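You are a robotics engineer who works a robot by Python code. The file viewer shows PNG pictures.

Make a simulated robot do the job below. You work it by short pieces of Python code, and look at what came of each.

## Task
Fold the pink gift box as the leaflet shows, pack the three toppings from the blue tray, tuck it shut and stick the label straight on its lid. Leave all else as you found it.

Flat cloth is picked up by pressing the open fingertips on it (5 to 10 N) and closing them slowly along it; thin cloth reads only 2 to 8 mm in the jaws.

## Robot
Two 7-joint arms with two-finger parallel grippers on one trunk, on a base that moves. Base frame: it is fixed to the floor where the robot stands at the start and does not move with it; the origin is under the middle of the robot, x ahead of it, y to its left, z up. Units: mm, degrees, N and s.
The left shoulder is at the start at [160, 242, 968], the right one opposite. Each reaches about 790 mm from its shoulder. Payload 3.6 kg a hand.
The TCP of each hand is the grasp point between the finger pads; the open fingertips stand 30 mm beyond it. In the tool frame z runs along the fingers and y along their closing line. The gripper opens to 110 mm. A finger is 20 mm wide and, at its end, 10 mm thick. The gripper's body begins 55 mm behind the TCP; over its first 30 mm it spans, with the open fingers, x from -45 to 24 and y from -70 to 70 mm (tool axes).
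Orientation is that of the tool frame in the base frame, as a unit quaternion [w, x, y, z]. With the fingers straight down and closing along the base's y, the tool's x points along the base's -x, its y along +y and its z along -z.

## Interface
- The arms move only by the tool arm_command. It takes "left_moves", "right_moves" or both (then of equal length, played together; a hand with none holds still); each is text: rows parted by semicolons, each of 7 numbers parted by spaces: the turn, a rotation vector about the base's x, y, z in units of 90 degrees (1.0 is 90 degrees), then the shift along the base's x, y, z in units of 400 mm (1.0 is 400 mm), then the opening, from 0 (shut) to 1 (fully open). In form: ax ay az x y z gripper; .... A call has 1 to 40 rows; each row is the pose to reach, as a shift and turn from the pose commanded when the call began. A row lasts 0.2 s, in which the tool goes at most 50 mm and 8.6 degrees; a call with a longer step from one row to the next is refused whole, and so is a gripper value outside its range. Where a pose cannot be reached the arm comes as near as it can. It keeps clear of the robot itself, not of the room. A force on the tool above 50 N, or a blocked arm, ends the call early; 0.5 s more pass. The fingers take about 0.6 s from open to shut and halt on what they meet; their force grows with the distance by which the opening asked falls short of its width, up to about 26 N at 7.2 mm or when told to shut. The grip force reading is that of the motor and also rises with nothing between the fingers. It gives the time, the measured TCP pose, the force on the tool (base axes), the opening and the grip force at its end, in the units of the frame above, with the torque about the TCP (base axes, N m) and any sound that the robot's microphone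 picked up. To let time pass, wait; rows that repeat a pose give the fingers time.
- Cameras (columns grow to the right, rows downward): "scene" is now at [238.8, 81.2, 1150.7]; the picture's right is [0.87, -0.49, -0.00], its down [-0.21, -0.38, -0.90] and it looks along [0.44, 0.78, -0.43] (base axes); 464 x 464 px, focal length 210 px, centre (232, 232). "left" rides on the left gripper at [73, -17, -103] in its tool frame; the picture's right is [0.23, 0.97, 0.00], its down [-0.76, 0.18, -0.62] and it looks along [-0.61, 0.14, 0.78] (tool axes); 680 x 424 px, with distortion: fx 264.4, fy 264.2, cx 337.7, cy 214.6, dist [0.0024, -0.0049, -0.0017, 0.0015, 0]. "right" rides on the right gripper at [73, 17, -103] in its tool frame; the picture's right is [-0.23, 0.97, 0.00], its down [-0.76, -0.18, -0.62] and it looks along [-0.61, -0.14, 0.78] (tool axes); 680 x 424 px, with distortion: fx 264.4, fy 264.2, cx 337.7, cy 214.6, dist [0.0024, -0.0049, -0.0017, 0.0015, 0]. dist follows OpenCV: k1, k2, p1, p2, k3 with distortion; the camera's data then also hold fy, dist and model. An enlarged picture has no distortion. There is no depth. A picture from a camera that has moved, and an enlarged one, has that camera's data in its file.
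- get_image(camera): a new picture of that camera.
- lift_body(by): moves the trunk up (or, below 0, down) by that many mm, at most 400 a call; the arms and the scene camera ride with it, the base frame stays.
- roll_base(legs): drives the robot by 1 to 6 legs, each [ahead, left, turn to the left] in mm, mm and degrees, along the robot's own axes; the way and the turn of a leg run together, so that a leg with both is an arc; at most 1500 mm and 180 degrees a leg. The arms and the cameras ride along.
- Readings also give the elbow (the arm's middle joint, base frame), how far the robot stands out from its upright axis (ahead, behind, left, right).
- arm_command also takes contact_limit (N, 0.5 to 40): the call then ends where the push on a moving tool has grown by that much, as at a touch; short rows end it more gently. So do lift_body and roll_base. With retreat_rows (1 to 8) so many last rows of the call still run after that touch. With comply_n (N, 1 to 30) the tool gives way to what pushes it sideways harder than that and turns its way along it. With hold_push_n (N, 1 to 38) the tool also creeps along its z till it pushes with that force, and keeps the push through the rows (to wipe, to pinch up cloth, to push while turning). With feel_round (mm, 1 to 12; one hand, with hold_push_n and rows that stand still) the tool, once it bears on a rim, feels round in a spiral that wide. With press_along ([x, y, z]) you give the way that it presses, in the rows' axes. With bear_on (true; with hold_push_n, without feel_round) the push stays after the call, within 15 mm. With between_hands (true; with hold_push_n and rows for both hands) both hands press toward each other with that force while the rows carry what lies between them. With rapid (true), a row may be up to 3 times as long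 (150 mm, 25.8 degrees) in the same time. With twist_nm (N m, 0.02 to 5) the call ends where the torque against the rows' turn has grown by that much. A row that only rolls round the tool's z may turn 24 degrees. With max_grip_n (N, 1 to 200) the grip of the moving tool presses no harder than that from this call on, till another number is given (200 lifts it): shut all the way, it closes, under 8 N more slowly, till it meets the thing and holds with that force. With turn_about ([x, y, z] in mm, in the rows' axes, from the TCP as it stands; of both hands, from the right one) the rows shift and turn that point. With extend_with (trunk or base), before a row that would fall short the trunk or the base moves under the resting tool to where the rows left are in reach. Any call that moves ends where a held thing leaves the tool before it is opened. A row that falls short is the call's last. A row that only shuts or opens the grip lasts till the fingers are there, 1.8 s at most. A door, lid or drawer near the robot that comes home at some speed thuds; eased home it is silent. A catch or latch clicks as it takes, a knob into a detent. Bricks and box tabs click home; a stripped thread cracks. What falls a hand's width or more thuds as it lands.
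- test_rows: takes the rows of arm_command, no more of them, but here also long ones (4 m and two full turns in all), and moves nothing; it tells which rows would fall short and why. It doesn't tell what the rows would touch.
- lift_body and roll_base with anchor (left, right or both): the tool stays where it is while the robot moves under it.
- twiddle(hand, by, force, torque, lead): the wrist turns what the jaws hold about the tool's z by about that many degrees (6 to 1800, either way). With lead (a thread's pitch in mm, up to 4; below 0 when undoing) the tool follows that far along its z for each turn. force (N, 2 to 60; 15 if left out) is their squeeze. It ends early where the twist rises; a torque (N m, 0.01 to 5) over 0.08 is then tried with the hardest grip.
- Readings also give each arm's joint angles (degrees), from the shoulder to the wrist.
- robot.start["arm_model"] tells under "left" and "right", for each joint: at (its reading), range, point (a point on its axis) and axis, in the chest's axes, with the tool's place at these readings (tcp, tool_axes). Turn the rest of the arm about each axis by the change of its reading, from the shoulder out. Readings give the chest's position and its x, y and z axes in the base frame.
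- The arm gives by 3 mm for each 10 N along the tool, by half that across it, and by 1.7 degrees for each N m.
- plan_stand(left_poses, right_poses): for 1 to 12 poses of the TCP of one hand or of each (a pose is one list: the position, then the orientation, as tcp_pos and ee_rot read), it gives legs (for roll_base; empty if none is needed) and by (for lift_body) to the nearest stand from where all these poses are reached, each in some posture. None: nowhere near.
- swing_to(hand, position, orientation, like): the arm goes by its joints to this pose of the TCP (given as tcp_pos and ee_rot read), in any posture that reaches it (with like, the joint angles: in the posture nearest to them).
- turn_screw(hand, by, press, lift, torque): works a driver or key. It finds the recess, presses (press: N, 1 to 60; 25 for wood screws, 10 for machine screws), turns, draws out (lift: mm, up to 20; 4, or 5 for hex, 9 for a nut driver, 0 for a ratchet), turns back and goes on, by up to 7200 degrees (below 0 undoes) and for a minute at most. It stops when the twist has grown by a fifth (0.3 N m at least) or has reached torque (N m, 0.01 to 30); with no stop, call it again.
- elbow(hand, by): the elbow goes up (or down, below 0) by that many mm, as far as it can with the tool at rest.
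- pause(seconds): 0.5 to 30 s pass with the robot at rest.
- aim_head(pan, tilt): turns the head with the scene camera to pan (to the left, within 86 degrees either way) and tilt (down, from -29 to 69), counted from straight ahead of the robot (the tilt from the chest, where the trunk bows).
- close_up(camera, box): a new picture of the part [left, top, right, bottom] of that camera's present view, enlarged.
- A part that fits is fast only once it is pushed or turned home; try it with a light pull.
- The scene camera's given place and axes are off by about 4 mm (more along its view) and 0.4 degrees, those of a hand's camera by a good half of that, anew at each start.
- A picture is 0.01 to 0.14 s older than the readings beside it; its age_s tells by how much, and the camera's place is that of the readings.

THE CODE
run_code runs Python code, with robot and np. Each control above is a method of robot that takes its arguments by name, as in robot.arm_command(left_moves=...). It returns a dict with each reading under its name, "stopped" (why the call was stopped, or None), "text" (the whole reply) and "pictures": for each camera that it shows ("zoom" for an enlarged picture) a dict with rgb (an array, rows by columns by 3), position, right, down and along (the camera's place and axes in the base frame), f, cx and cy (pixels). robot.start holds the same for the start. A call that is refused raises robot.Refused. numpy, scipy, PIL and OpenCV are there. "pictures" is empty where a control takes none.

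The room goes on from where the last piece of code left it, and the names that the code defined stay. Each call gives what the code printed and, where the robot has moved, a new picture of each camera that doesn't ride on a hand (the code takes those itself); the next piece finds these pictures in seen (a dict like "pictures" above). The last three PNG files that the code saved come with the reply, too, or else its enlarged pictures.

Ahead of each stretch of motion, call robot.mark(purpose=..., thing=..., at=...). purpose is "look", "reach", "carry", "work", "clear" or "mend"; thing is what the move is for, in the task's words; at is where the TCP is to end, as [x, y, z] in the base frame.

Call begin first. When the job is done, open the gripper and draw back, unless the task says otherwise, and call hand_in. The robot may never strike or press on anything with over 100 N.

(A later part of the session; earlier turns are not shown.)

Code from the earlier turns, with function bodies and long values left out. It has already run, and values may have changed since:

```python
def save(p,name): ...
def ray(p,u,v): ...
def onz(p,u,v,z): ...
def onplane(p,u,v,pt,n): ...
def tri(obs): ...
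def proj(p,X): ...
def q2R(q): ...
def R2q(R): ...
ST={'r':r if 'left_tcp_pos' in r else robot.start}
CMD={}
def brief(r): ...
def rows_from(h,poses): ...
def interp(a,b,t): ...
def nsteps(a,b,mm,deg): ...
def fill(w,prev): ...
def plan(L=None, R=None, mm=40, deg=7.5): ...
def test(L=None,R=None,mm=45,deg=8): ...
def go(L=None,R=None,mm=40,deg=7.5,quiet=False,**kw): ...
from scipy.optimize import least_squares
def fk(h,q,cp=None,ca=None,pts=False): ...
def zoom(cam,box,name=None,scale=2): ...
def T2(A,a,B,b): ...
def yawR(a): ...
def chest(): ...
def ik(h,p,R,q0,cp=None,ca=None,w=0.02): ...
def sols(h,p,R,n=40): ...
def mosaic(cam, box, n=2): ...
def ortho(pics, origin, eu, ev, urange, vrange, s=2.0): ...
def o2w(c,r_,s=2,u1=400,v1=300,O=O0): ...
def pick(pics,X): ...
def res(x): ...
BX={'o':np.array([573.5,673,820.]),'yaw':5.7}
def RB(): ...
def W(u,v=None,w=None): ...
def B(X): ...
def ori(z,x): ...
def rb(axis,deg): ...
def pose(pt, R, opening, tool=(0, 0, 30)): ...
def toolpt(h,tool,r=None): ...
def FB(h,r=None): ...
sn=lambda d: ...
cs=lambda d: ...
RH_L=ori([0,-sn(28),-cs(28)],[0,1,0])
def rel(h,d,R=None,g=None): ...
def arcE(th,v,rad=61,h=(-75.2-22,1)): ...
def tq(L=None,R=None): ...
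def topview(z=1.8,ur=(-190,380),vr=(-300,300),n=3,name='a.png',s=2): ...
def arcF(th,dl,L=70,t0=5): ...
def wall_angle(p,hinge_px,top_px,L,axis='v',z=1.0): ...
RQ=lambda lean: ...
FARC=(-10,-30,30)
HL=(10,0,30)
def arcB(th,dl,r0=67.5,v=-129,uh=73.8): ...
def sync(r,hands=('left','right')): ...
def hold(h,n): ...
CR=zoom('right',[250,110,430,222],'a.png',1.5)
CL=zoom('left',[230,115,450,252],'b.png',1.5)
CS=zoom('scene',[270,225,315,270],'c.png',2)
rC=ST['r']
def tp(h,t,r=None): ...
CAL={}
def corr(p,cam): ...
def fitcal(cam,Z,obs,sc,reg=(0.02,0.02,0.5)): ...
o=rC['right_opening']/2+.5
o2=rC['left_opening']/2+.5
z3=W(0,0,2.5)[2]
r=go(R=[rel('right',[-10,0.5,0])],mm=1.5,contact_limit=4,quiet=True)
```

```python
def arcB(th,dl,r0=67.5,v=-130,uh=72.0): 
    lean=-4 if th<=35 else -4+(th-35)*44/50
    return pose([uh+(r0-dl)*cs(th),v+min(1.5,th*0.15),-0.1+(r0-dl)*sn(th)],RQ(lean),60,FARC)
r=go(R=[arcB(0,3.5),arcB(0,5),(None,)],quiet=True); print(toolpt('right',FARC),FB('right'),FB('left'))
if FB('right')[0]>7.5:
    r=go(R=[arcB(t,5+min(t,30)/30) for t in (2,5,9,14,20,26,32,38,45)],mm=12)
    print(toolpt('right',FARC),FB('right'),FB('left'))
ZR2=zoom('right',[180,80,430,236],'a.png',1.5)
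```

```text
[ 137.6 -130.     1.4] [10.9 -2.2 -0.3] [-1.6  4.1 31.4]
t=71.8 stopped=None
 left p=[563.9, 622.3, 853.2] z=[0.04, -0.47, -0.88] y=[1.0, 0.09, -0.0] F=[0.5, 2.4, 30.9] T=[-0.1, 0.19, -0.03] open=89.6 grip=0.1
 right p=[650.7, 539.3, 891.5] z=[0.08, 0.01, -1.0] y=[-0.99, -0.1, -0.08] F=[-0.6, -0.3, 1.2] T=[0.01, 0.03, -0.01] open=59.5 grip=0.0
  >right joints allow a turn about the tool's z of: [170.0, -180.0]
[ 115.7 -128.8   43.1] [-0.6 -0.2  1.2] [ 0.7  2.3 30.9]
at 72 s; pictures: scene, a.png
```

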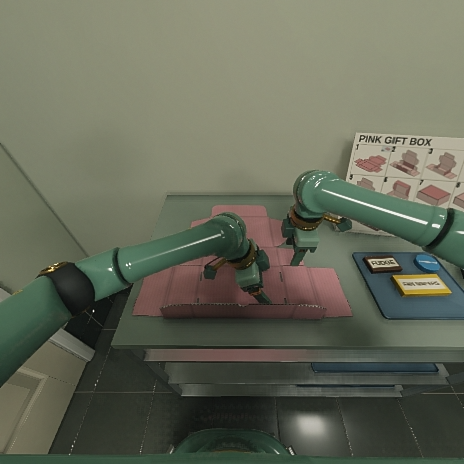

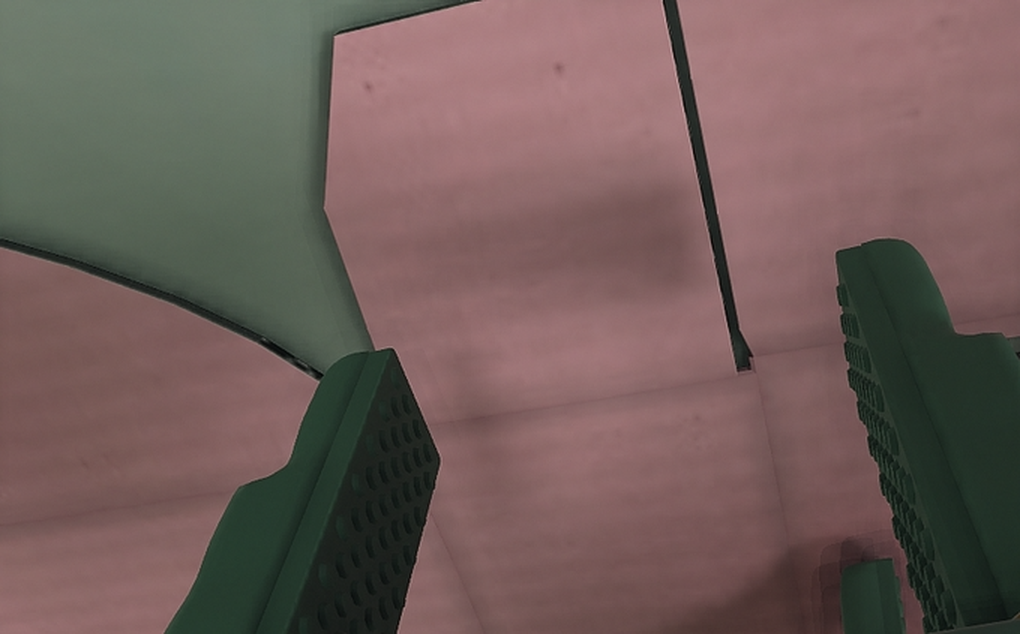

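```python
_zoom0=zoom
def zoom(cam,box,name=None,scale=2): return corr(_zoom0(cam,box,name,scale),cam)
def img(cam,name=None):
    p=robot.get_image(camera=cam)['pictures'][cam]
    if name: save(p,name)
    return corr(p,cam)
ZR2=zoom('right',[200,20,460,182],'a.png',1.5)
ZS2=zoom('scene',[255,205,325,275],'b.png',2)
```

```text
at 72 s; pictures: a.png, b.png
```

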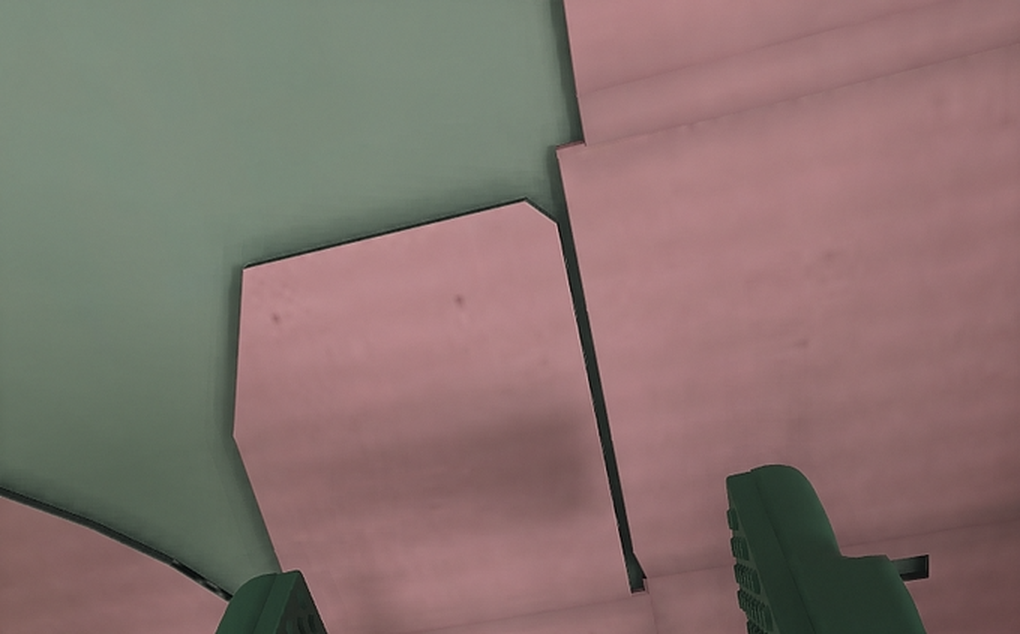

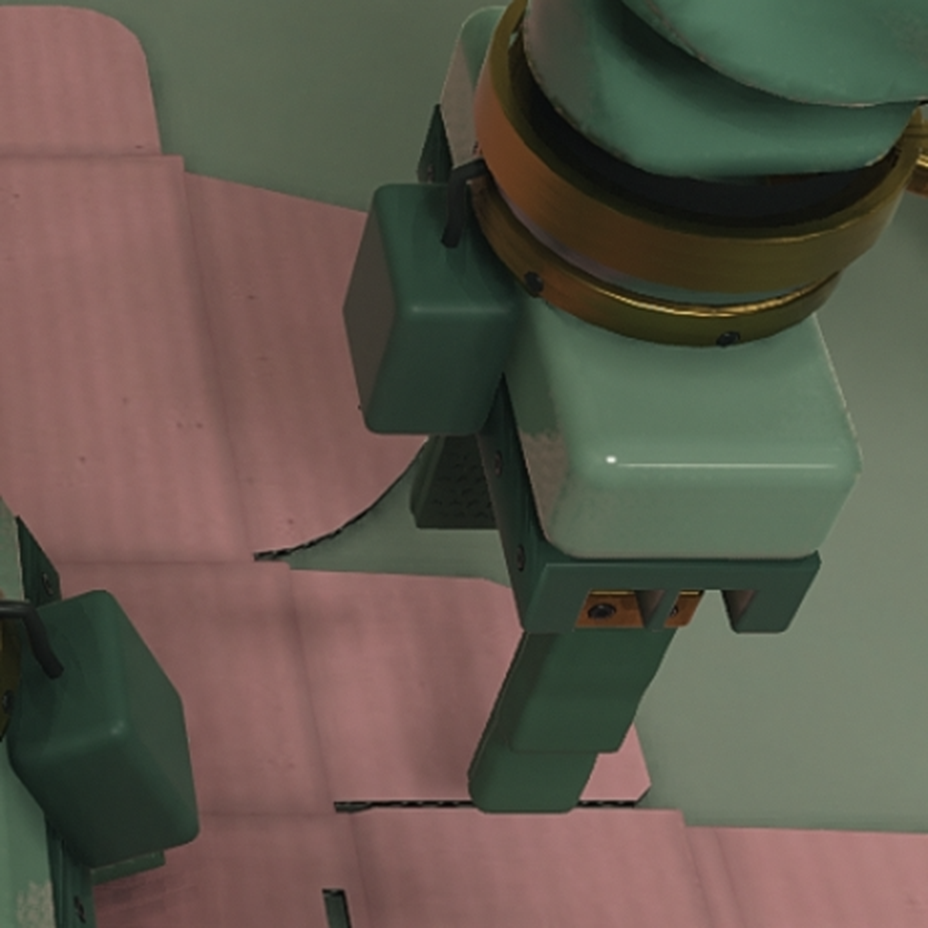

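```python
UH=73.8
def wf(th): return np.array([cs(th),0,sn(th)]),np.array([-sn(th),0,cs(th)])
def earpose(th,ph,beta,r_,d,op,off=0):
    er,en=wf(th); ev=np.array([0,1.,0]); ed=-ev*cs(ph)+en*sn(ph); em=ev*sn(ph)+en*cs(ph)
    R=ori(-(ed*cs(beta)+er*sn(beta)),er)
    return pose(np.array([UH,-112,1.2])+r_*er+d*ed+off*em,R,op)
RE=lambda lean: rb('u',lean)*ori([0,0,-1],[1,0,0])
print(RB().inv().apply(RE(3).as_matrix().T))
OUT=(0,-40,30) if RB().inv().apply(RE(0).as_matrix()[:,1])[1]>0 else (0,40,30); print(OUT)
def arcEar(ph,dl,lean=2.6,u=112,op=80): return pose([u,-112-(69-dl)*cs(ph),-0.3+(69-dl)*sn(ph)],RE(lean),op,OUT)
seq=[pose([112,-186,40],RE(2.6),80,OUT),arcEar(0,-4),arcEar(30,2),arcEar(65,2),earpose(0,38,10,48,85,30),earpose(0,38,15,48,17,30)]
print(tq(R=seq))
print(tq(R=[earpose(0,38,15,48,17,30),earpose(30,32,15,48,17,3),earpose(60,22,15,48,17,3),earpose(90,15,15,48,17,3)]))
for ps in (earpose(0,38,15,48,17,30),earpose(45,28,15,48,17,3),earpose(90,15,15,48,17,3)):
    print(ik('right',ps[0],ps[1],[90,30,-80,90,110,-100,-60]))
```

```text
[[ 1.  -0.   0. ]
 [ 0.  -1.  -0.1]
 [ 0.   0.1 -1. ]]
(0, 40, 30)
every row is in reach
right hand would fall short: row 25, 26 (row 25: joint 6, 7 at its end (1 is at the shoulder); short by 6.0 mm and 10.0 degrees; another posture of the arm reaches the last pose; with extend_with the robot looks for a place from w
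(array([  67.7,   22.7,  -47.8,   40.8,  141.4, -115.8, -140.6]), np.float64(0.023437318112558052), np.float64(0.006909723435882607), array([ 479.9,  345.5, 1011.5]))
(array([  39. ,   30.3,  -18.8,   84.1,  118.9,  -93.7, -172. ]), np.float64(0.012909044839183063), np.float64(0.007752945588894974), array([381.4, 286.6, 926.9]))
(array([  85.9,   57.1, -113.4,   92. ,    1.1,   43.1, -139.6]), np.float64(0.01864030411368157), np.float64(0.01168042666741265), array([ 417.3,  191.7, 1095.3]))
at 72 s; pictures: scene
```

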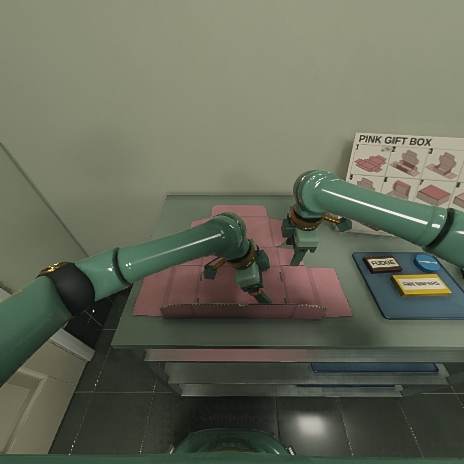

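```python
def earpose(th,ph,beta,r_,d,op,off=0):
    er,en=wf(th); ev=np.array([0,1.,0]); ed=-ev*cs(ph)+en*sn(ph); em=ev*sn(ph)+en*cs(ph)
    R=ori(-(ed*cs(beta)+er*sn(beta)),-er)
    return pose(np.array([UH,-112,1.2])+r_*er+d*ed+off*em,R,op)
RE=lambda lean: rb('u',lean)*ori([0,0,-1],[-1,0,0])
OUT=(0,-40,30)
def arcEar(ph,dl,lean=2.4,u=108,op=80): return pose([u,-112-(69-dl)*cs(ph),-0.3+(69-dl)*sn(ph)],RE(lean),op,OUT)
seq=[pose([108,-186,40],RE(2.4),80,OUT),arcEar(0,-4),arcEar(45,2),earpose(0,38,8,48,85,30),earpose(0,38,8,48,17,30)]
print(tq(R=seq))
print(tq(R=[earpose(0,38,8,48,17,30),earpose(30,32,12,48,17,3),earpose(60,22,20,48,17,3),earpose(90,12,27,48,17,3)]))
sync(ST['r'],['right'])
robot.mark(purpose='mend',thing='right back ear of the box',at=arcEar(0,-4)[0].tolist())
r=go(R=[pose([108,-186,30],RE(2.4),80,OUT),pose([108,-186,7],RE(2.4),80,OUT)],mm=[30,12],quiet=True); print(toolpt('right',OUT))
r=go(R=[rel('right',[0,0,-10])],mm=2,contact_limit=3,quiet=True)
print(r['stopped'],toolpt('right',OUT),toolpt('right',(0,40,30)),FB('right'))
ZR2=zoom('right',[190,110,430,260],'a.png',1.5)
```

```text
every row is in reach
every row is in reach
[ 108.6 -186.4    6.7]
stopped in row 5 (right hand): the force on the tool changed by as much as was asked; the commanded pose now lies on the row's line, as far along as the tool got [ 108.3 -185.7   -0.1] [ 108.4 -105.7    2.9] [-0.3 -0.4  0.8]
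at 77 s; pictures: scene, a.png
```

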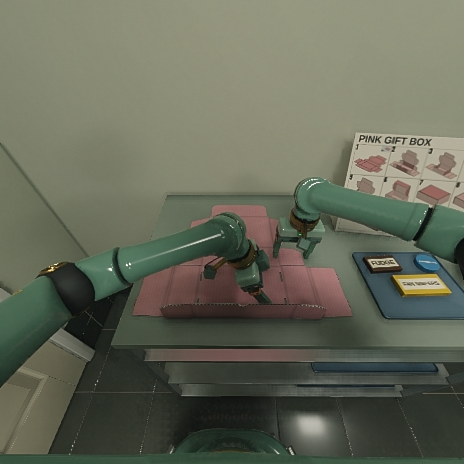

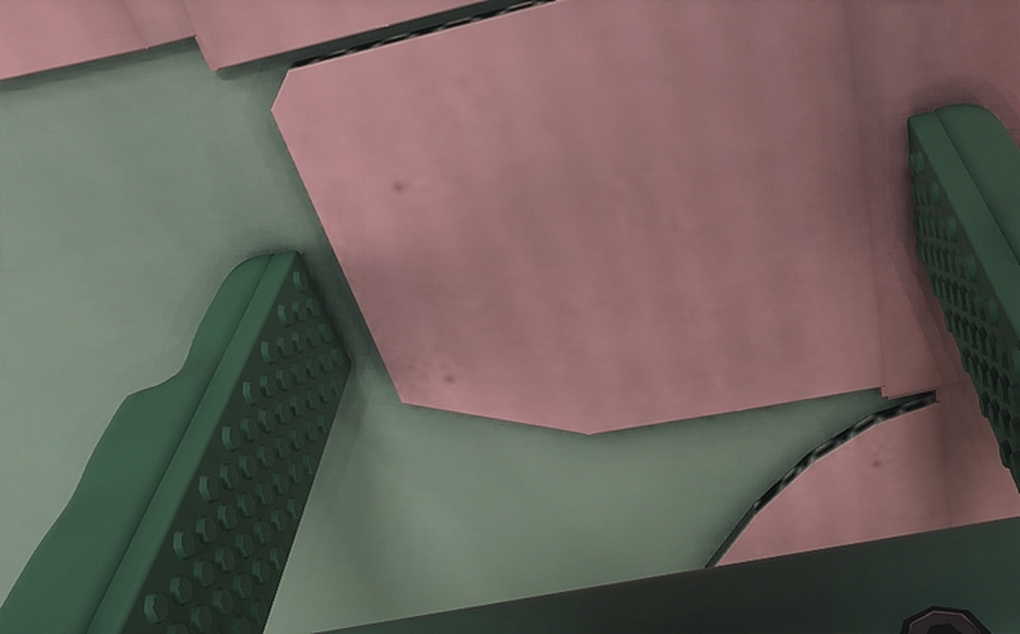

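```python
robot.mark(purpose='work',thing='right back ear of the box (raise as a handle)',at=arcEar(45,2)[0].tolist())
r=go(R=[rel('right',[0,10,-0.6])],mm=1.5,contact_limit=5,quiet=True)
print(r['stopped'],toolpt('right',OUT),toolpt('right',(0,40,30)),FB('right'),FB('left'))
ZR2=zoom('right',[190,110,430,260],'a.png',1.5)
```

```text
stopped in row 7 (right hand): the force on the tool changed by as much as was asked; the commanded pose now lies on the row's line, as far along as the tool got [ 108.9 -179.9   -1.2] [109.1 -99.9   1.7] [-0.9 -2.   0.4] [-0.1  2.  29.4]
at 79 s; pictures: scene, a.png
```

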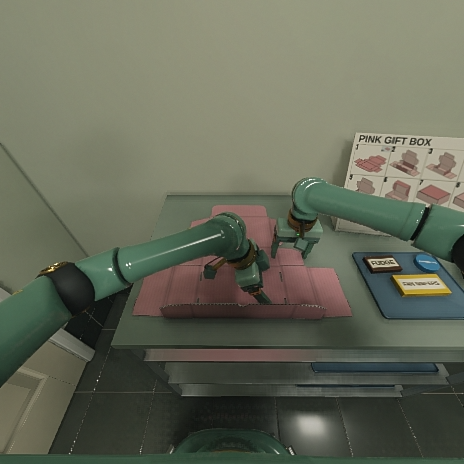

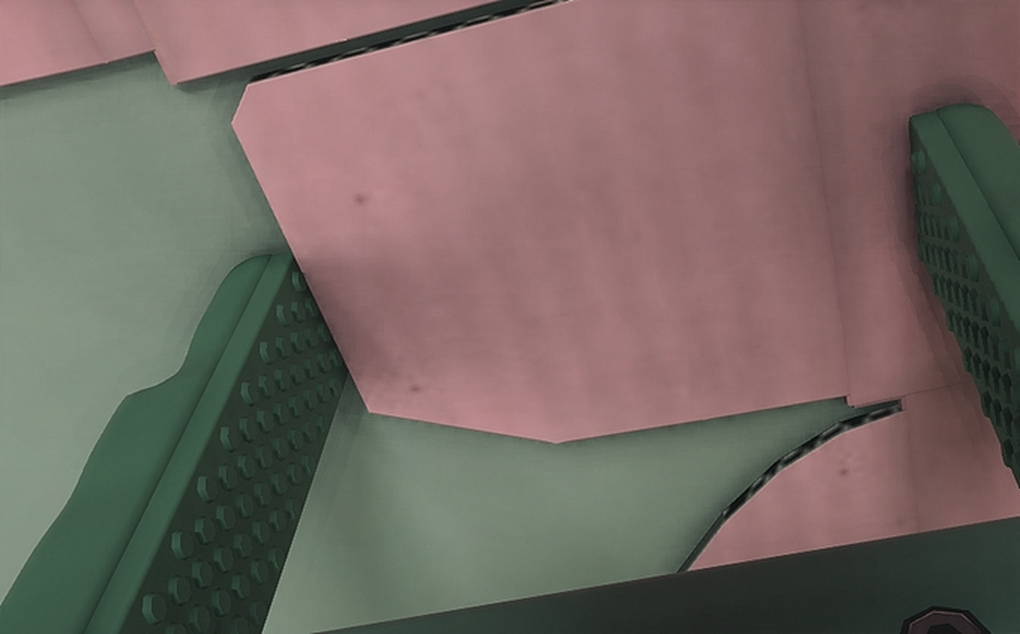

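```python
p0=CMD['right'][0].copy(); R0c=CMD['right'][1]
def arcEar(ph,dl,L=69): return (p0+RB().apply([0,L-(L-dl)*cs(ph),(L-dl)*sn(ph)-0.4]),R0c,80/110)
r=go(R=[arcEar(0,2.0),(None,)],quiet=True); print(toolpt('right',OUT),FB('right'),FB('left'))
r=go(R=[arcEar(t,2.0+min(t,30)/25) for t in (2,5,10,16,23,30,38,46)],mm=12)
print(toolpt('right',OUT),FB('right'),FB('left'))
ZR2=zoom('right',[190,110,430,260],'a.png',1.5)
```

```text
[ 108.9 -179.6   -1.2] [ 1.9 -4.8  0.6] [-0.7  5.  30.6]
t=81.4 stopped=None
 left p=[563.9, 622.2, 853.2] z=[0.04, -0.47, -0.88] y=[1.0, 0.09, -0.0] F=[0.7, 3.2, 31.0] T=[-0.1, 0.18, 0.02] open=89.6 grip=0.1
 right p=[674.6, 563.7, 899.1] z=[-0.01, 0.03, -1.0] y=[-0.1, 0.99, 0.03] F=[-0.4, -2.7, 1.3] T=[-0.12, 0.04, 0.0] open=80.2 grip=1.0
  >right joints allow a turn about the tool's z of: [110.0, -270.0]
[ 109.4 -156.1   46.8] [-0.7 -2.6  1.3] [ 1.   3.1 31. ]
at 81 s; pictures: scene, a.png
```

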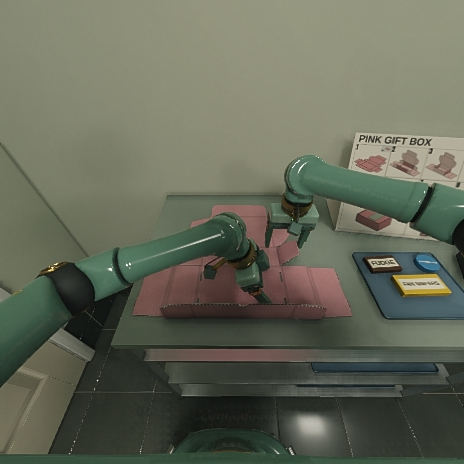

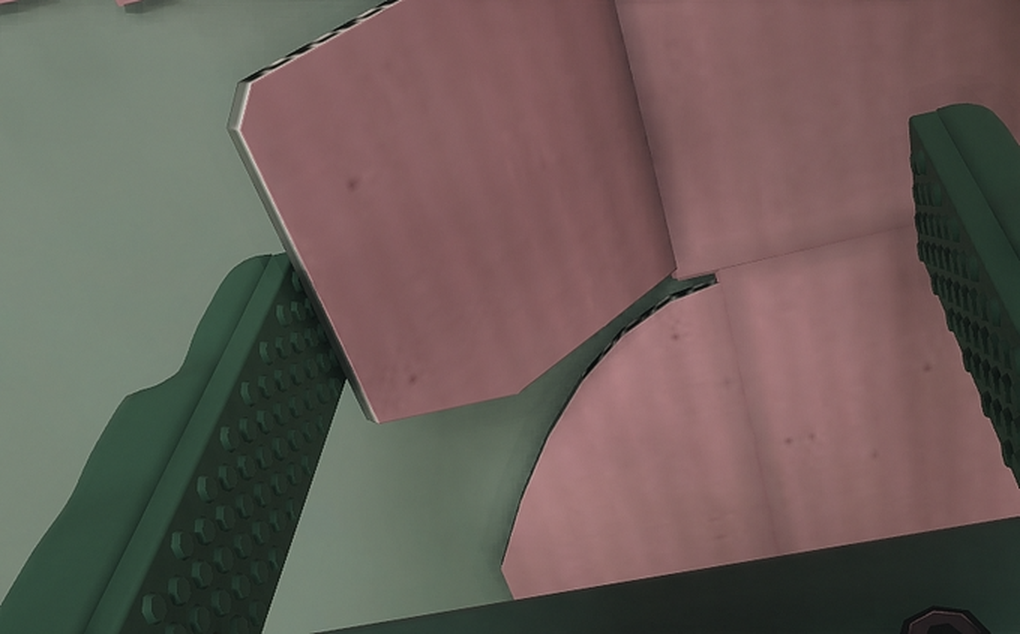

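```python
UH=72.5; HV=-111.5; HW=0.1
def earslide(lam,s,ph,op,u,beta):
    edge=np.array([u,HV-69*cs(ph),HW+69*sn(ph)])+1.5*np.array([0,-sn(ph),-cs(ph)])
    up=np.array([0,-sn(lam),cs(lam)])
    R=ori(-(up*cs(beta)+np.array([1,0,0])*sn(beta)),[-1,0,0])
    return pose(edge-s*up,R,op,(0,-op/2,30))
def earpose(th,ph,beta,r_,d,op,off=0):
    er,en=wf(th); ev=np.array([0,1.,0]); ed=-ev*cs(ph)+en*sn(ph); em=ev*sn(ph)+en*cs(ph)
    R=ori(-(ed*cs(beta)+er*sn(beta)),-er)
    return pose(np.array([UH,HV,HW])+r_*er+d*ed+off*em,R,op)
sync(ST['r'],['right'])
seq=[earslide(12,6,46,80,110,0),earslide(25,12,45,72,112,2),earslide(38,22,43,52,115,4),earslide(50,36,40,28,118,6),earslide(50,50,40,14,120,8),earpose(0,40,8,47.5,19,0),(None,),(None,)]
print(tq(R=seq))
robot.mark(purpose='reach',thing='right back ear of the box',at=seq[5][0].tolist())
r=go(R=seq,mm=12,deg=6)
print(toolpt('right',(0,0,30)),FB('right'),FB('left'))
pR2=img('right','a.png'); z=zoom('scene',[200,170,380,340],'b.png')
```

```text
every row is in reach
  !! right is 5.4 off its aim
t=84.7 stopped=None
 left p=[563.9, 622.4, 853.2] z=[0.05, -0.47, -0.88] y=[1.0, 0.1, 0.0] F=[0.8, 4.0, 29.7] T=[-0.06, 0.17, 0.02] open=89.6 grip=0.0
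 right p=[690.9, 530.3, 856.4] z=[-0.21, 0.75, -0.63] y=[-0.06, 0.63, 0.77] F=[-3.7, -6.5, 5.9] T=[0.11, -0.09, -0.13] open=2.1 grip=25.9
  >right joints allow a turn about the tool's z of: [150.0, -230.0]
[ 118.4 -128.9   16.6] [-4.3 -6.1  5.9] [ 1.2  3.9 29.7]
at 85 s; pictures: scene, a.png, b.png
```

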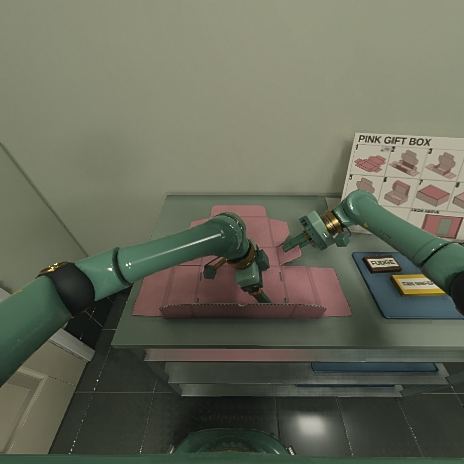

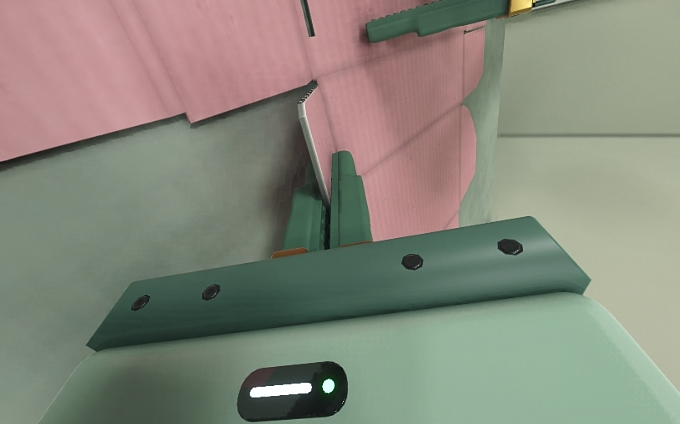

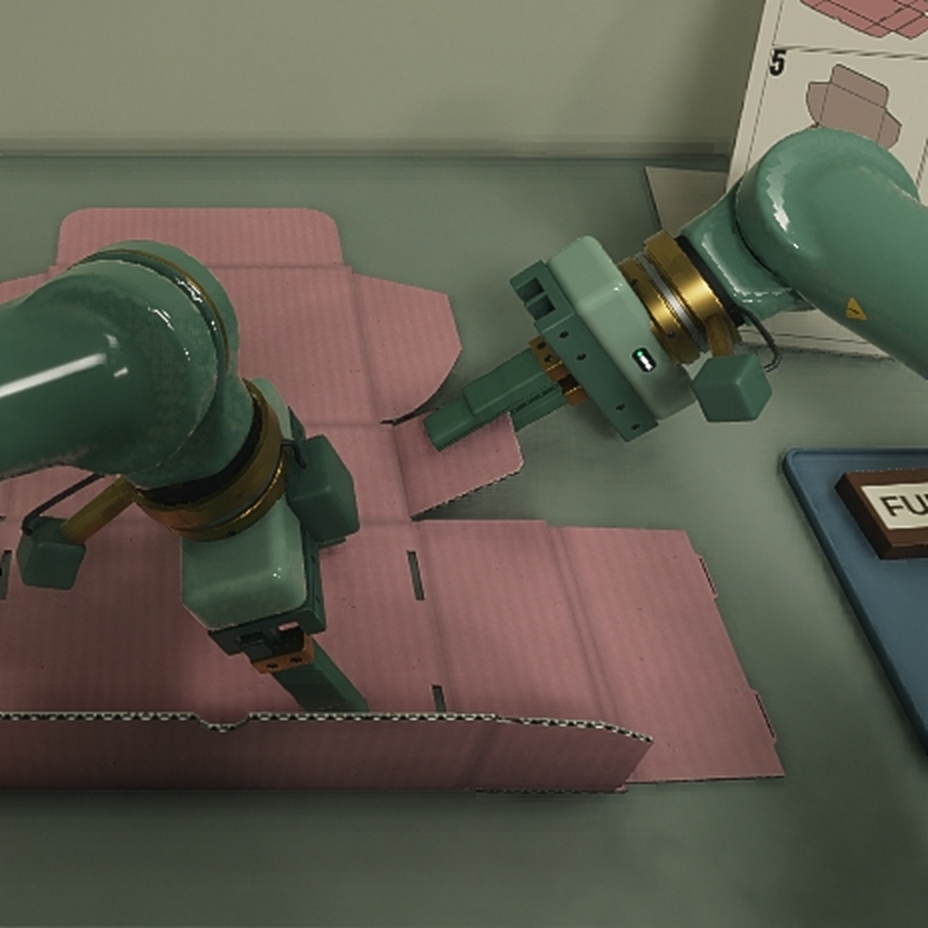

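```python
G0=(np.array(ST['r']['right_tcp_pos'],float),q2R(ST['r']['right_ee_rot']))
def rot_about(ps,pt,R): c=W(pt); return (c+R.apply(ps[0]-c),R*ps[1])
def handle(th,dph,dbeta,op=0):
    ps=(G0[0],G0[1])
    em=np.array([0,sn(40),cs(40)])
    Rb=rb(em,dbeta)
    # choose the sense that moves the hand's root toward +u
    if RB().inv().apply((Rb*ps[1]).apply([0,0,-1]))[0]<RB().inv().apply(ps[1].apply([0,0,-1]))[0]-1e-9: Rb=Rb.inv()
    ps=rot_about(ps,B(G0[0]+G0[1].apply([0,0,12])),Rb)
    ps=rot_about(ps,[0,HV,HW],rb('u',dph))
    ps=rot_about(ps,[UH,0,HW],rb('v',-th))
    return (ps[0],ps[1],op/110)
for a_ in((0,0,0),(30,6,3),(60,16,10),(86,28,18)):
    ps=handle(*a_); print(a_,B(ps[0]),'z',RB().inv().apply(ps[1].apply([0,0,1]))*100,'cam',B(ps[0]+ps[1].apply([73,17,-103])),'corners',[B(ps[0]+ps[1].apply([x,y,-55])) for x in(24,) for y in(-65,65)])
seq=[handle(t,np.interp(t,[0,30,60,86],[0,6,16,28]),np.interp(t,[0,30,60,86],[0,3,10,18])) for t in range(0,61,6)]
print(tq(R=seq+[handle(73,22,14),handle(86,28,18)]))
robot.mark(purpose='work',thing='back wall of the box (fold up)',at=handle(86,28,18)[0].tolist())
r=go(R=seq,mm=12,deg=7.5)
print(FB('right'),FB('left'))
pR2=img('right','a.png'); z=zoom('scene',[160,130,380,350],'b.png')
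```

```text
(0, 0, 0) [ 122.4 -152.    35.4] z [-13.5  76.7 -62.7] cam [  64.  -227.9  119.3] corners [array([ 106.1, -237.8,   21.6]), array([ 106. , -155.5,  122.3])]
(30, 6, 3) [ 100.9 -155.3   52.1] z [ 10.8  82.2 -56. ] cam [  16.8 -242.    92.6] corners [array([ 100.5, -239.9,   26.1]), array([  46.1, -168.6,  120.3])]
(60, 16, 10) [  78.9 -159.7   56.4] z [ 17.3  87.5 -45.2] cam [   5.1 -263.5   55. ] corners [array([ 107.1, -240.2,   33. ]), array([   3.8, -188.9,   92.9])]
(86, 28, 18) [  64.3 -162.7   54.3] z [ 14.4  88.4 -44.5] cam [  21.9 -281.5   36.3] corners [array([ 116.4, -234.3,   52.8]), array([ -10.8, -208.8,   62.1])]
every row is in reach
t=87.5 stopped=None
 left p=[563.8, 622.3, 853.2] z=[0.05, -0.47, -0.88] y=[1.0, 0.09, 0.0] F=[-2.4, 3.6, 30.6] T=[-0.09, 0.12, 0.05] open=89.6 grip=0.0
 right p=[648.6, 517.0, 876.0] z=[0.1, 0.89, -0.44] y=[-0.83, 0.32, 0.47] F=[4.2, 1.2, -3.8] T=[0.36, 0.03, -0.58] open=2.5 grip=26.4
  >right joints allow a turn about the tool's z of: [220.0, -170.0]
[ 4.3  0.8 -3.8] [-2.   3.8 30.6]
at 87 s; pictures: scene, a.png, b.png
```

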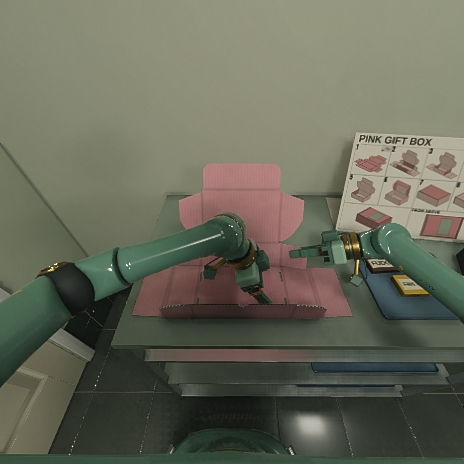

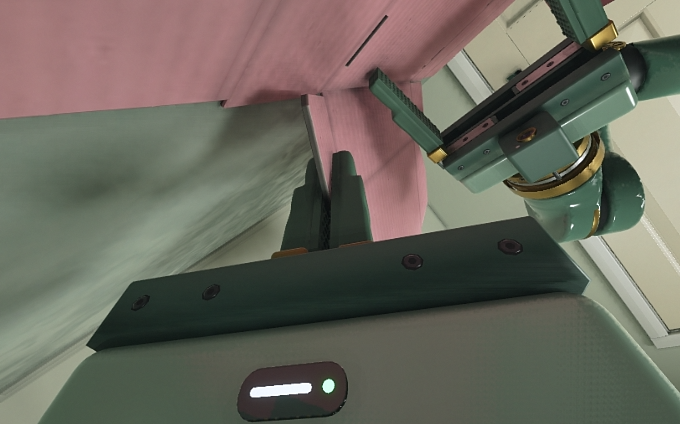

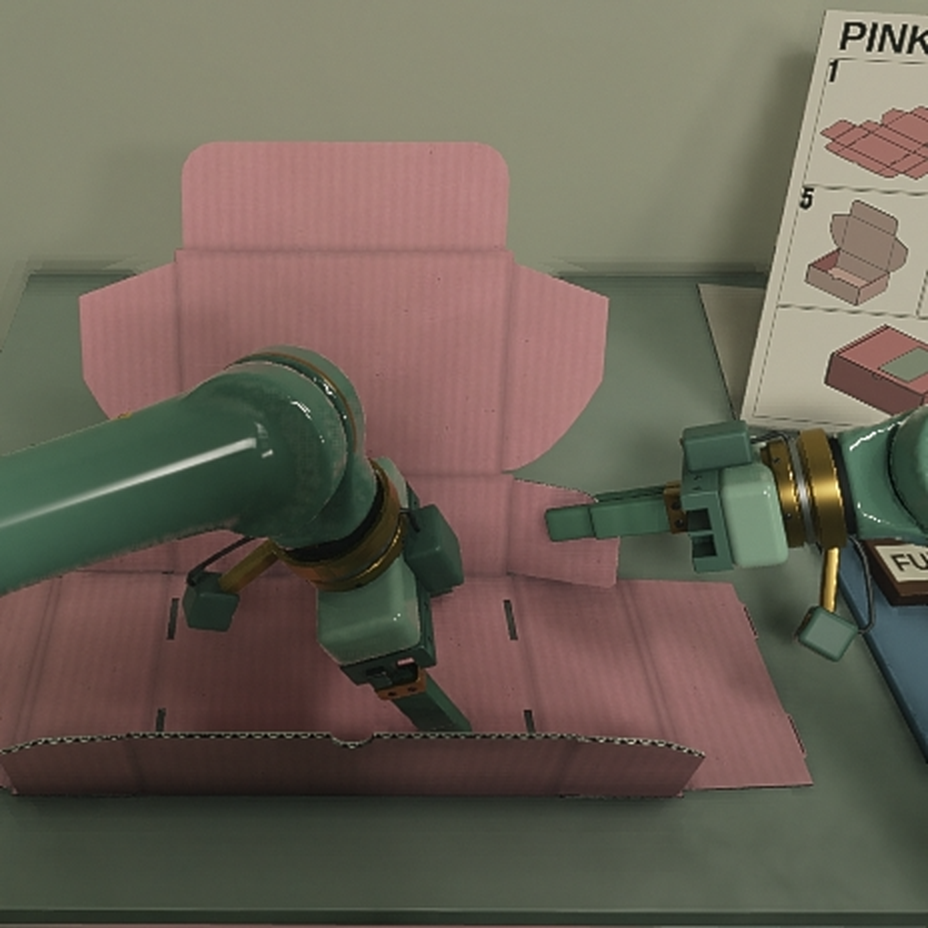

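```python
seq=[handle(67,20,16),handle(75,24,23),handle(82,28,30)]
over=[handle(95,33,31),handle(110,39,32),handle(123,44,32),handle(138,47,32)]
for a_ in((82,28,30),(110,39,32),(138,47,32)):
    ps=handle(*a_); print(a_,B(ps[0]),'cam',B(ps[0]+ps[1].apply([73,17,-103])),'corners',[B(ps[0]+ps[1].apply([x,y,zz])) for x in(24,-24) for y in(65,) for zz in(-55,-105)],'block',B(ps[0]+ps[1].apply([-45,0,-55])))
print(tq(R=seq+over))
r=go(R=seq,mm=12,deg=6)
print(FB('right'),FB('left'))
pR2=img('right','a.png'); z=zoom('scene',[130,110,370,350],'b.png')
```

```text
(82, 28, 30) [  68.7 -161.4   56.9] cam [  28.4 -281.8   68. ] corners [array([  -3.6, -205.7,   82.2]), array([  -6.8, -244.5,  113.6]), array([   7.7, -177. ,  119. ]), array([   4.4, -215.8,  150.3])] block [  75.6 -177.2  125.8]
(110, 39, 32) [  51.5 -162.5   52.1] cam [  31.5 -288.3   55.2] corners [array([ -15.6, -219.7,   45.8]), array([ -26.6, -258.2,   75.9]), array([ -27.9, -189.1,   80.7]), array([ -38.8, -227.5,  110.7])] block [  28.  -176.   117.7]
(138, 47, 32) [  34.4 -162.3   41.4] cam [  27.  -289.3   48. ] corners [array([ -16.3, -228. ,   10.8]), array([ -36.5, -266.1,   36.1]), array([ -46.3, -197.6,   32.6]), array([ -66.5, -235.7,   58. ])] block [ -16.  -175.6   89.8]
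every row is in reach
t=89.0 stopped=None
 left p=[563.8, 622.3, 853.2] z=[0.04, -0.47, -0.88] y=[1.0, 0.09, -0.0] F=[-3.8, 4.8, 31.6] T=[-0.05, 0.11, 0.01] open=89.6 grip=0.0
 right p=[639.2, 514.6, 874.9] z=[-0.0, 0.79, -0.62] y=[-0.98, 0.11, 0.15] F=[6.9, -2.2, -8.5] T=[0.42, -0.05, -0.55] open=2.7 grip=25.6
  >right joints allow a turn about the tool's z of: [240.0, -160.0]
[ 6.6 -2.9 -8.5] [-3.3  5.2 31.6]
at 89 s; pictures: scene, a.png, b.png
```

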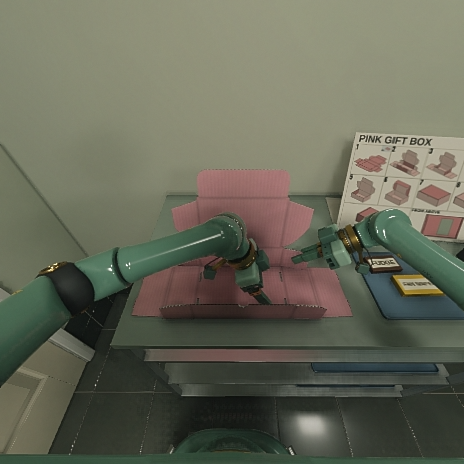

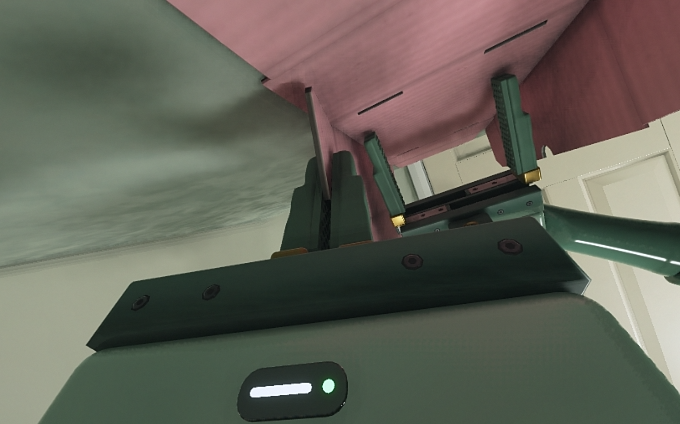

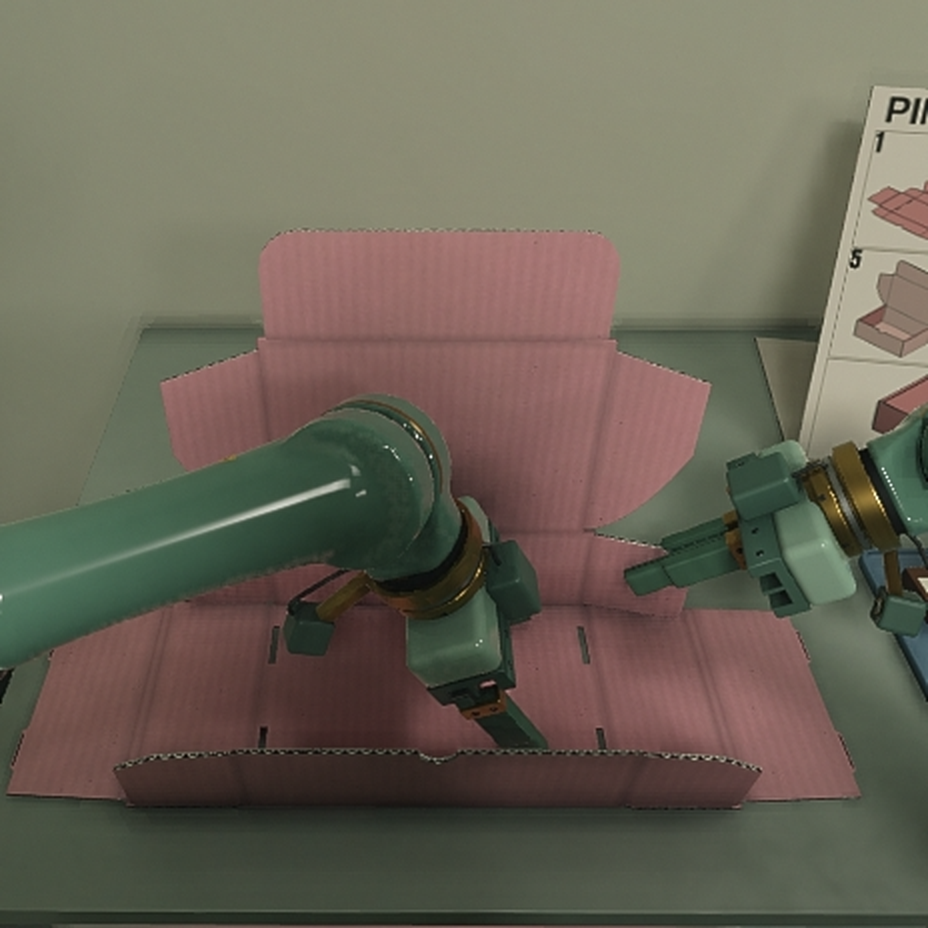

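```python
def shifted(ps,d): return (ps[0]+RB().apply(d),ps[1],ps[2])
sync(ST['r'],['left']); print(B(CMD['left'][0]))
hp=shifted(handle(82,28,28.5),[0.3,-0.3,-2.2])
Lw=[pose([4,-50,22],RH_L,90,HL),pose([2,190,25],RH_L,100,HL),pose([2,207,7],RH_L,100,HL)]
print(tq(L=Lw,R=[hp]*3))
robot.mark(purpose='reach',thing='pink gift box (hold the left side flap)',at=Lw[-1][0].tolist())
r=go(L=Lw,R=[hp]*3,mm=[15,40,15],quiet=True); print(toolpt('left',HL),FB('left'),FB('right'))
r=hold('left',25); print(FB('right'),r['right_ft_torque'])
z=zoom('scene',[110,110,370,370],'b.png')
```

```text
[  5.6 -50.7  23.5]
every row is in reach
  !! left is 4.3 off its aim
[  3.8 208.8   3.2] [ 0.7 -0.7  0.1] [0.7 0.2 2.5]
  !! left is 7.8 off its aim
hold left None [  3.3 208.7   1.1] [-0.3  2.8 27.3]
[2.7 0.5 1.4] [-0.11, 0.01, -0.13]
at 94 s; pictures: scene, b.png
```

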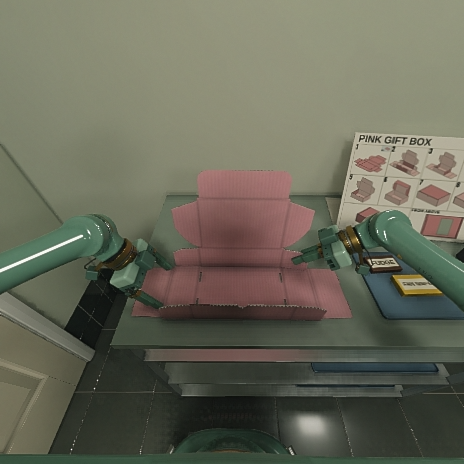

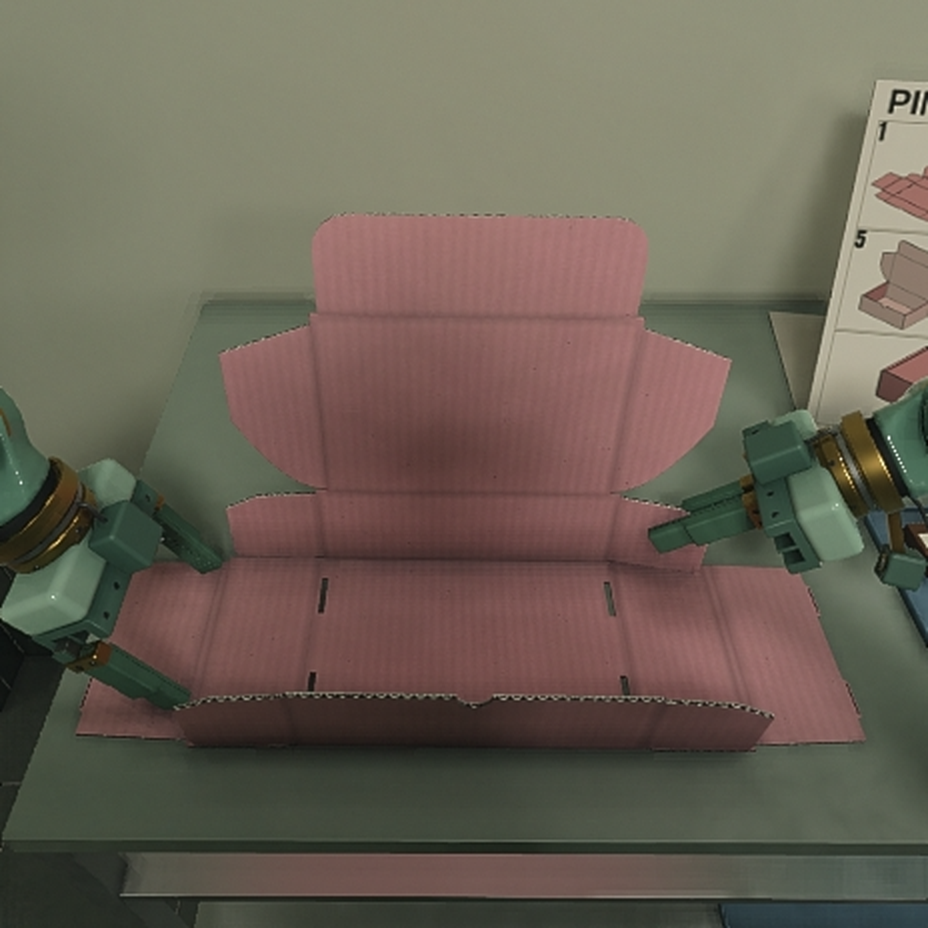

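```python
def hs(th,dph,db,op=0):
    er,en=wf(th); return shifted(handle(th,dph,db,op),-2.2*er+[0,-0.3,0])
robot.mark(purpose='work',thing='back wall of the box (overbend)',at=hs(138,46,30)[0].tolist())
r=go(R=[hs(95,33,29),hs(110,39,30),hs(123,43,30),hs(138,46,30),(None,),(None,)],mm=12,deg=6)
print(FB('right'),FB('left'))
pR2=img('right','a.png'); Zs=zoom('scene',[110,130,370,390],'b.png'); pL2=img('left','c.png')
```

```text
t=96.4 stopped=None
 left p=[536.0, 882.3, 853.3] z=[0.05, -0.46, -0.89] y=[0.99, 0.1, 0.0] F=[0.2, 0.2, 24.7] T=[-0.13, 0.18, -0.2] open=99.5 grip=0.1
 right p=[604.0, 509.5, 862.5] z=[0.3, 0.83, -0.48] y=[-0.66, -0.18, -0.73] F=[1.6, 0.7, 5.8] T=[0.37, 0.11, -0.02] open=2.4 grip=26.8
  >right joints allow a turn about the tool's z of: [320.0, -80.0]
[1.7 0.5 5.8] [ 0.2  0.2 24.7]
at 96 s; pictures: scene, a.png, b.png, c.png
```

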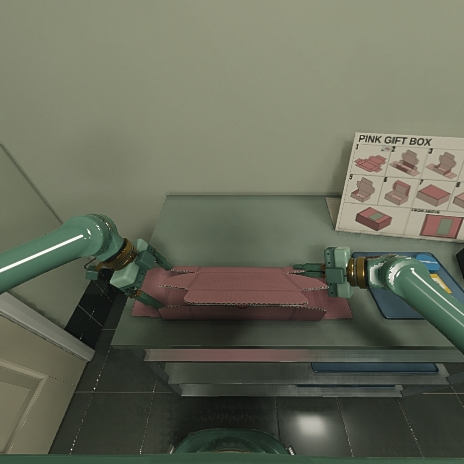

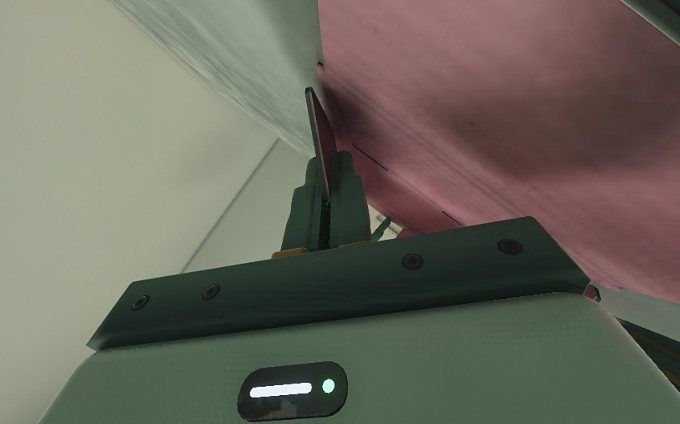

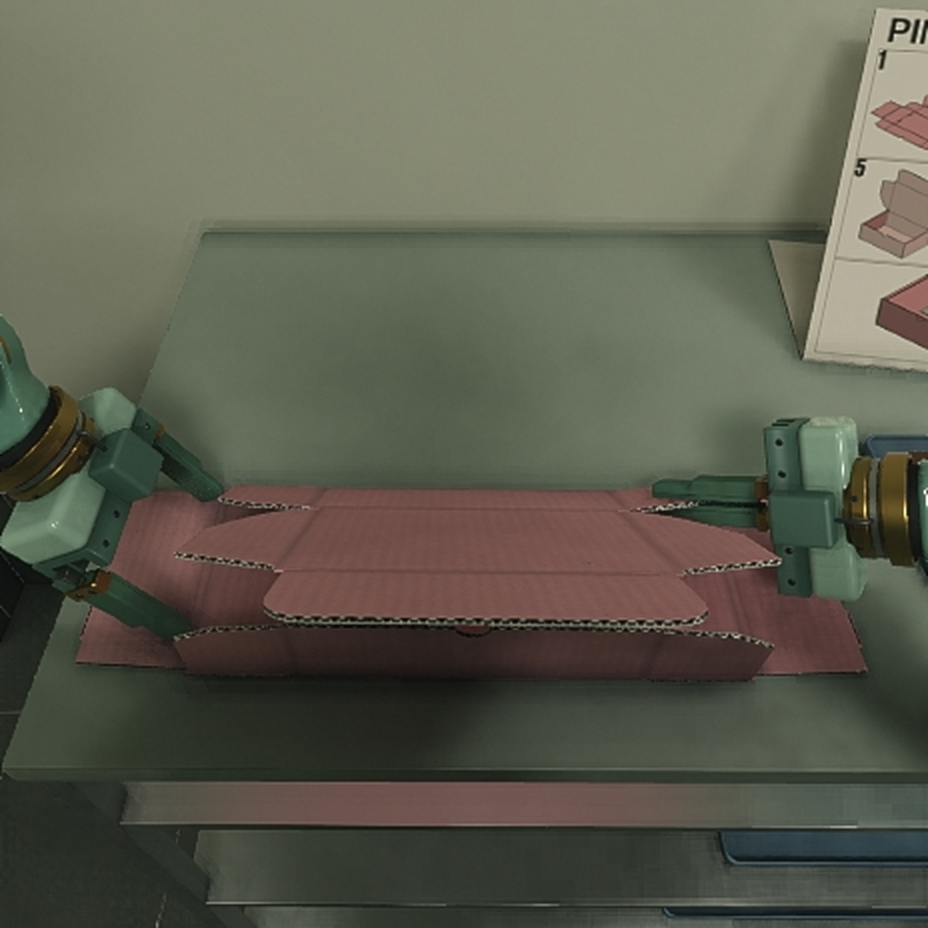

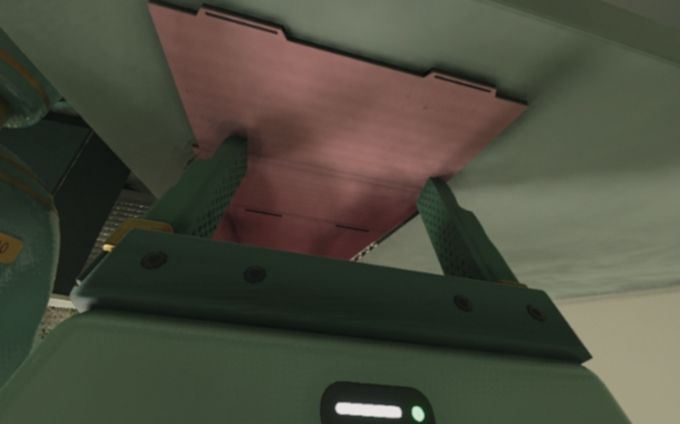

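```python
print(wall_angle(Zs,(235,244.5),(235,254.7),71.5))
print(wall_angle(Zs,(235,244.5),(235,285.5),215))
print(wall_angle(Zs,(235,244.5),(235,311),281))
print('front',wall_angle(Zs,(235,340),(235,314),70))
R=q2R(ST['r']['right_ee_rot']); print(RB().inv().apply(R.as_matrix()[:,1]))
```

```text
(array([72. , -3.4,  1. ]), [(-68.7, array([ 98. ,  -6.4, -65.6])), (136.9, array([19.8, -0.1, 49.9]))])
(array([72. , -3.4,  1. ]), [(-77.2, array([ 119.5,  -11.6, -208.7])), (136.5, array([-84. ,   6.4, 148.9]))])
(array([72. , -3.4,  1. ]), [(-84.6, array([  98.5,  -13.2, -278.7])), (136.8, array([-132.8,    9.4,  193.4]))])
front (array([-78.1,   1.4,   1. ]), [(-37.3, array([-22.5,  -1.7, -41.4])), (88.7, array([-76.5,   3.6,  71. ]))])
[-0.7 -0.1 -0.7]
at 96 s; pictures: none, as the robot has not moved
```

```python
robot.mark(purpose='clear',thing='back wall of the box',at=hs(90,30,30)[0].tolist())
r=go(R=[hs(120,42,30),hs(104,36,30),hs(90,30,30),hs(90,30,30,30),(None,)],mm=14,deg=7.5)
print(FB('right'),FB('left'))
pR2=img('right','a.png'); Zs=zoom('scene',[110,130,370,390],'b.png')
```

```text
t=99.9 stopped=None
 left p=[536.0, 882.2, 853.3] z=[0.05, -0.46, -0.89] y=[0.99, 0.1, 0.0] F=[-0.4, 2.6, 24.3] T=[-0.09, 0.17, -0.25] open=99.5 grip=0.0
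 right p=[631.3, 512.3, 873.7] z=[0.04, 0.79, -0.61] y=[-1.0, 0.06, 0.01] F=[-0.1, 0.9, 0.4] T=[0.01, -0.05, 0.01] open=30.2 grip=0.0
  >right joints allow a turn about the tool's z of: [250.0, -150.0]
[-0.   0.9  0.4] [-0.1  2.6 24.3]
at 100 s; pictures: scene, a.png, b.png
```

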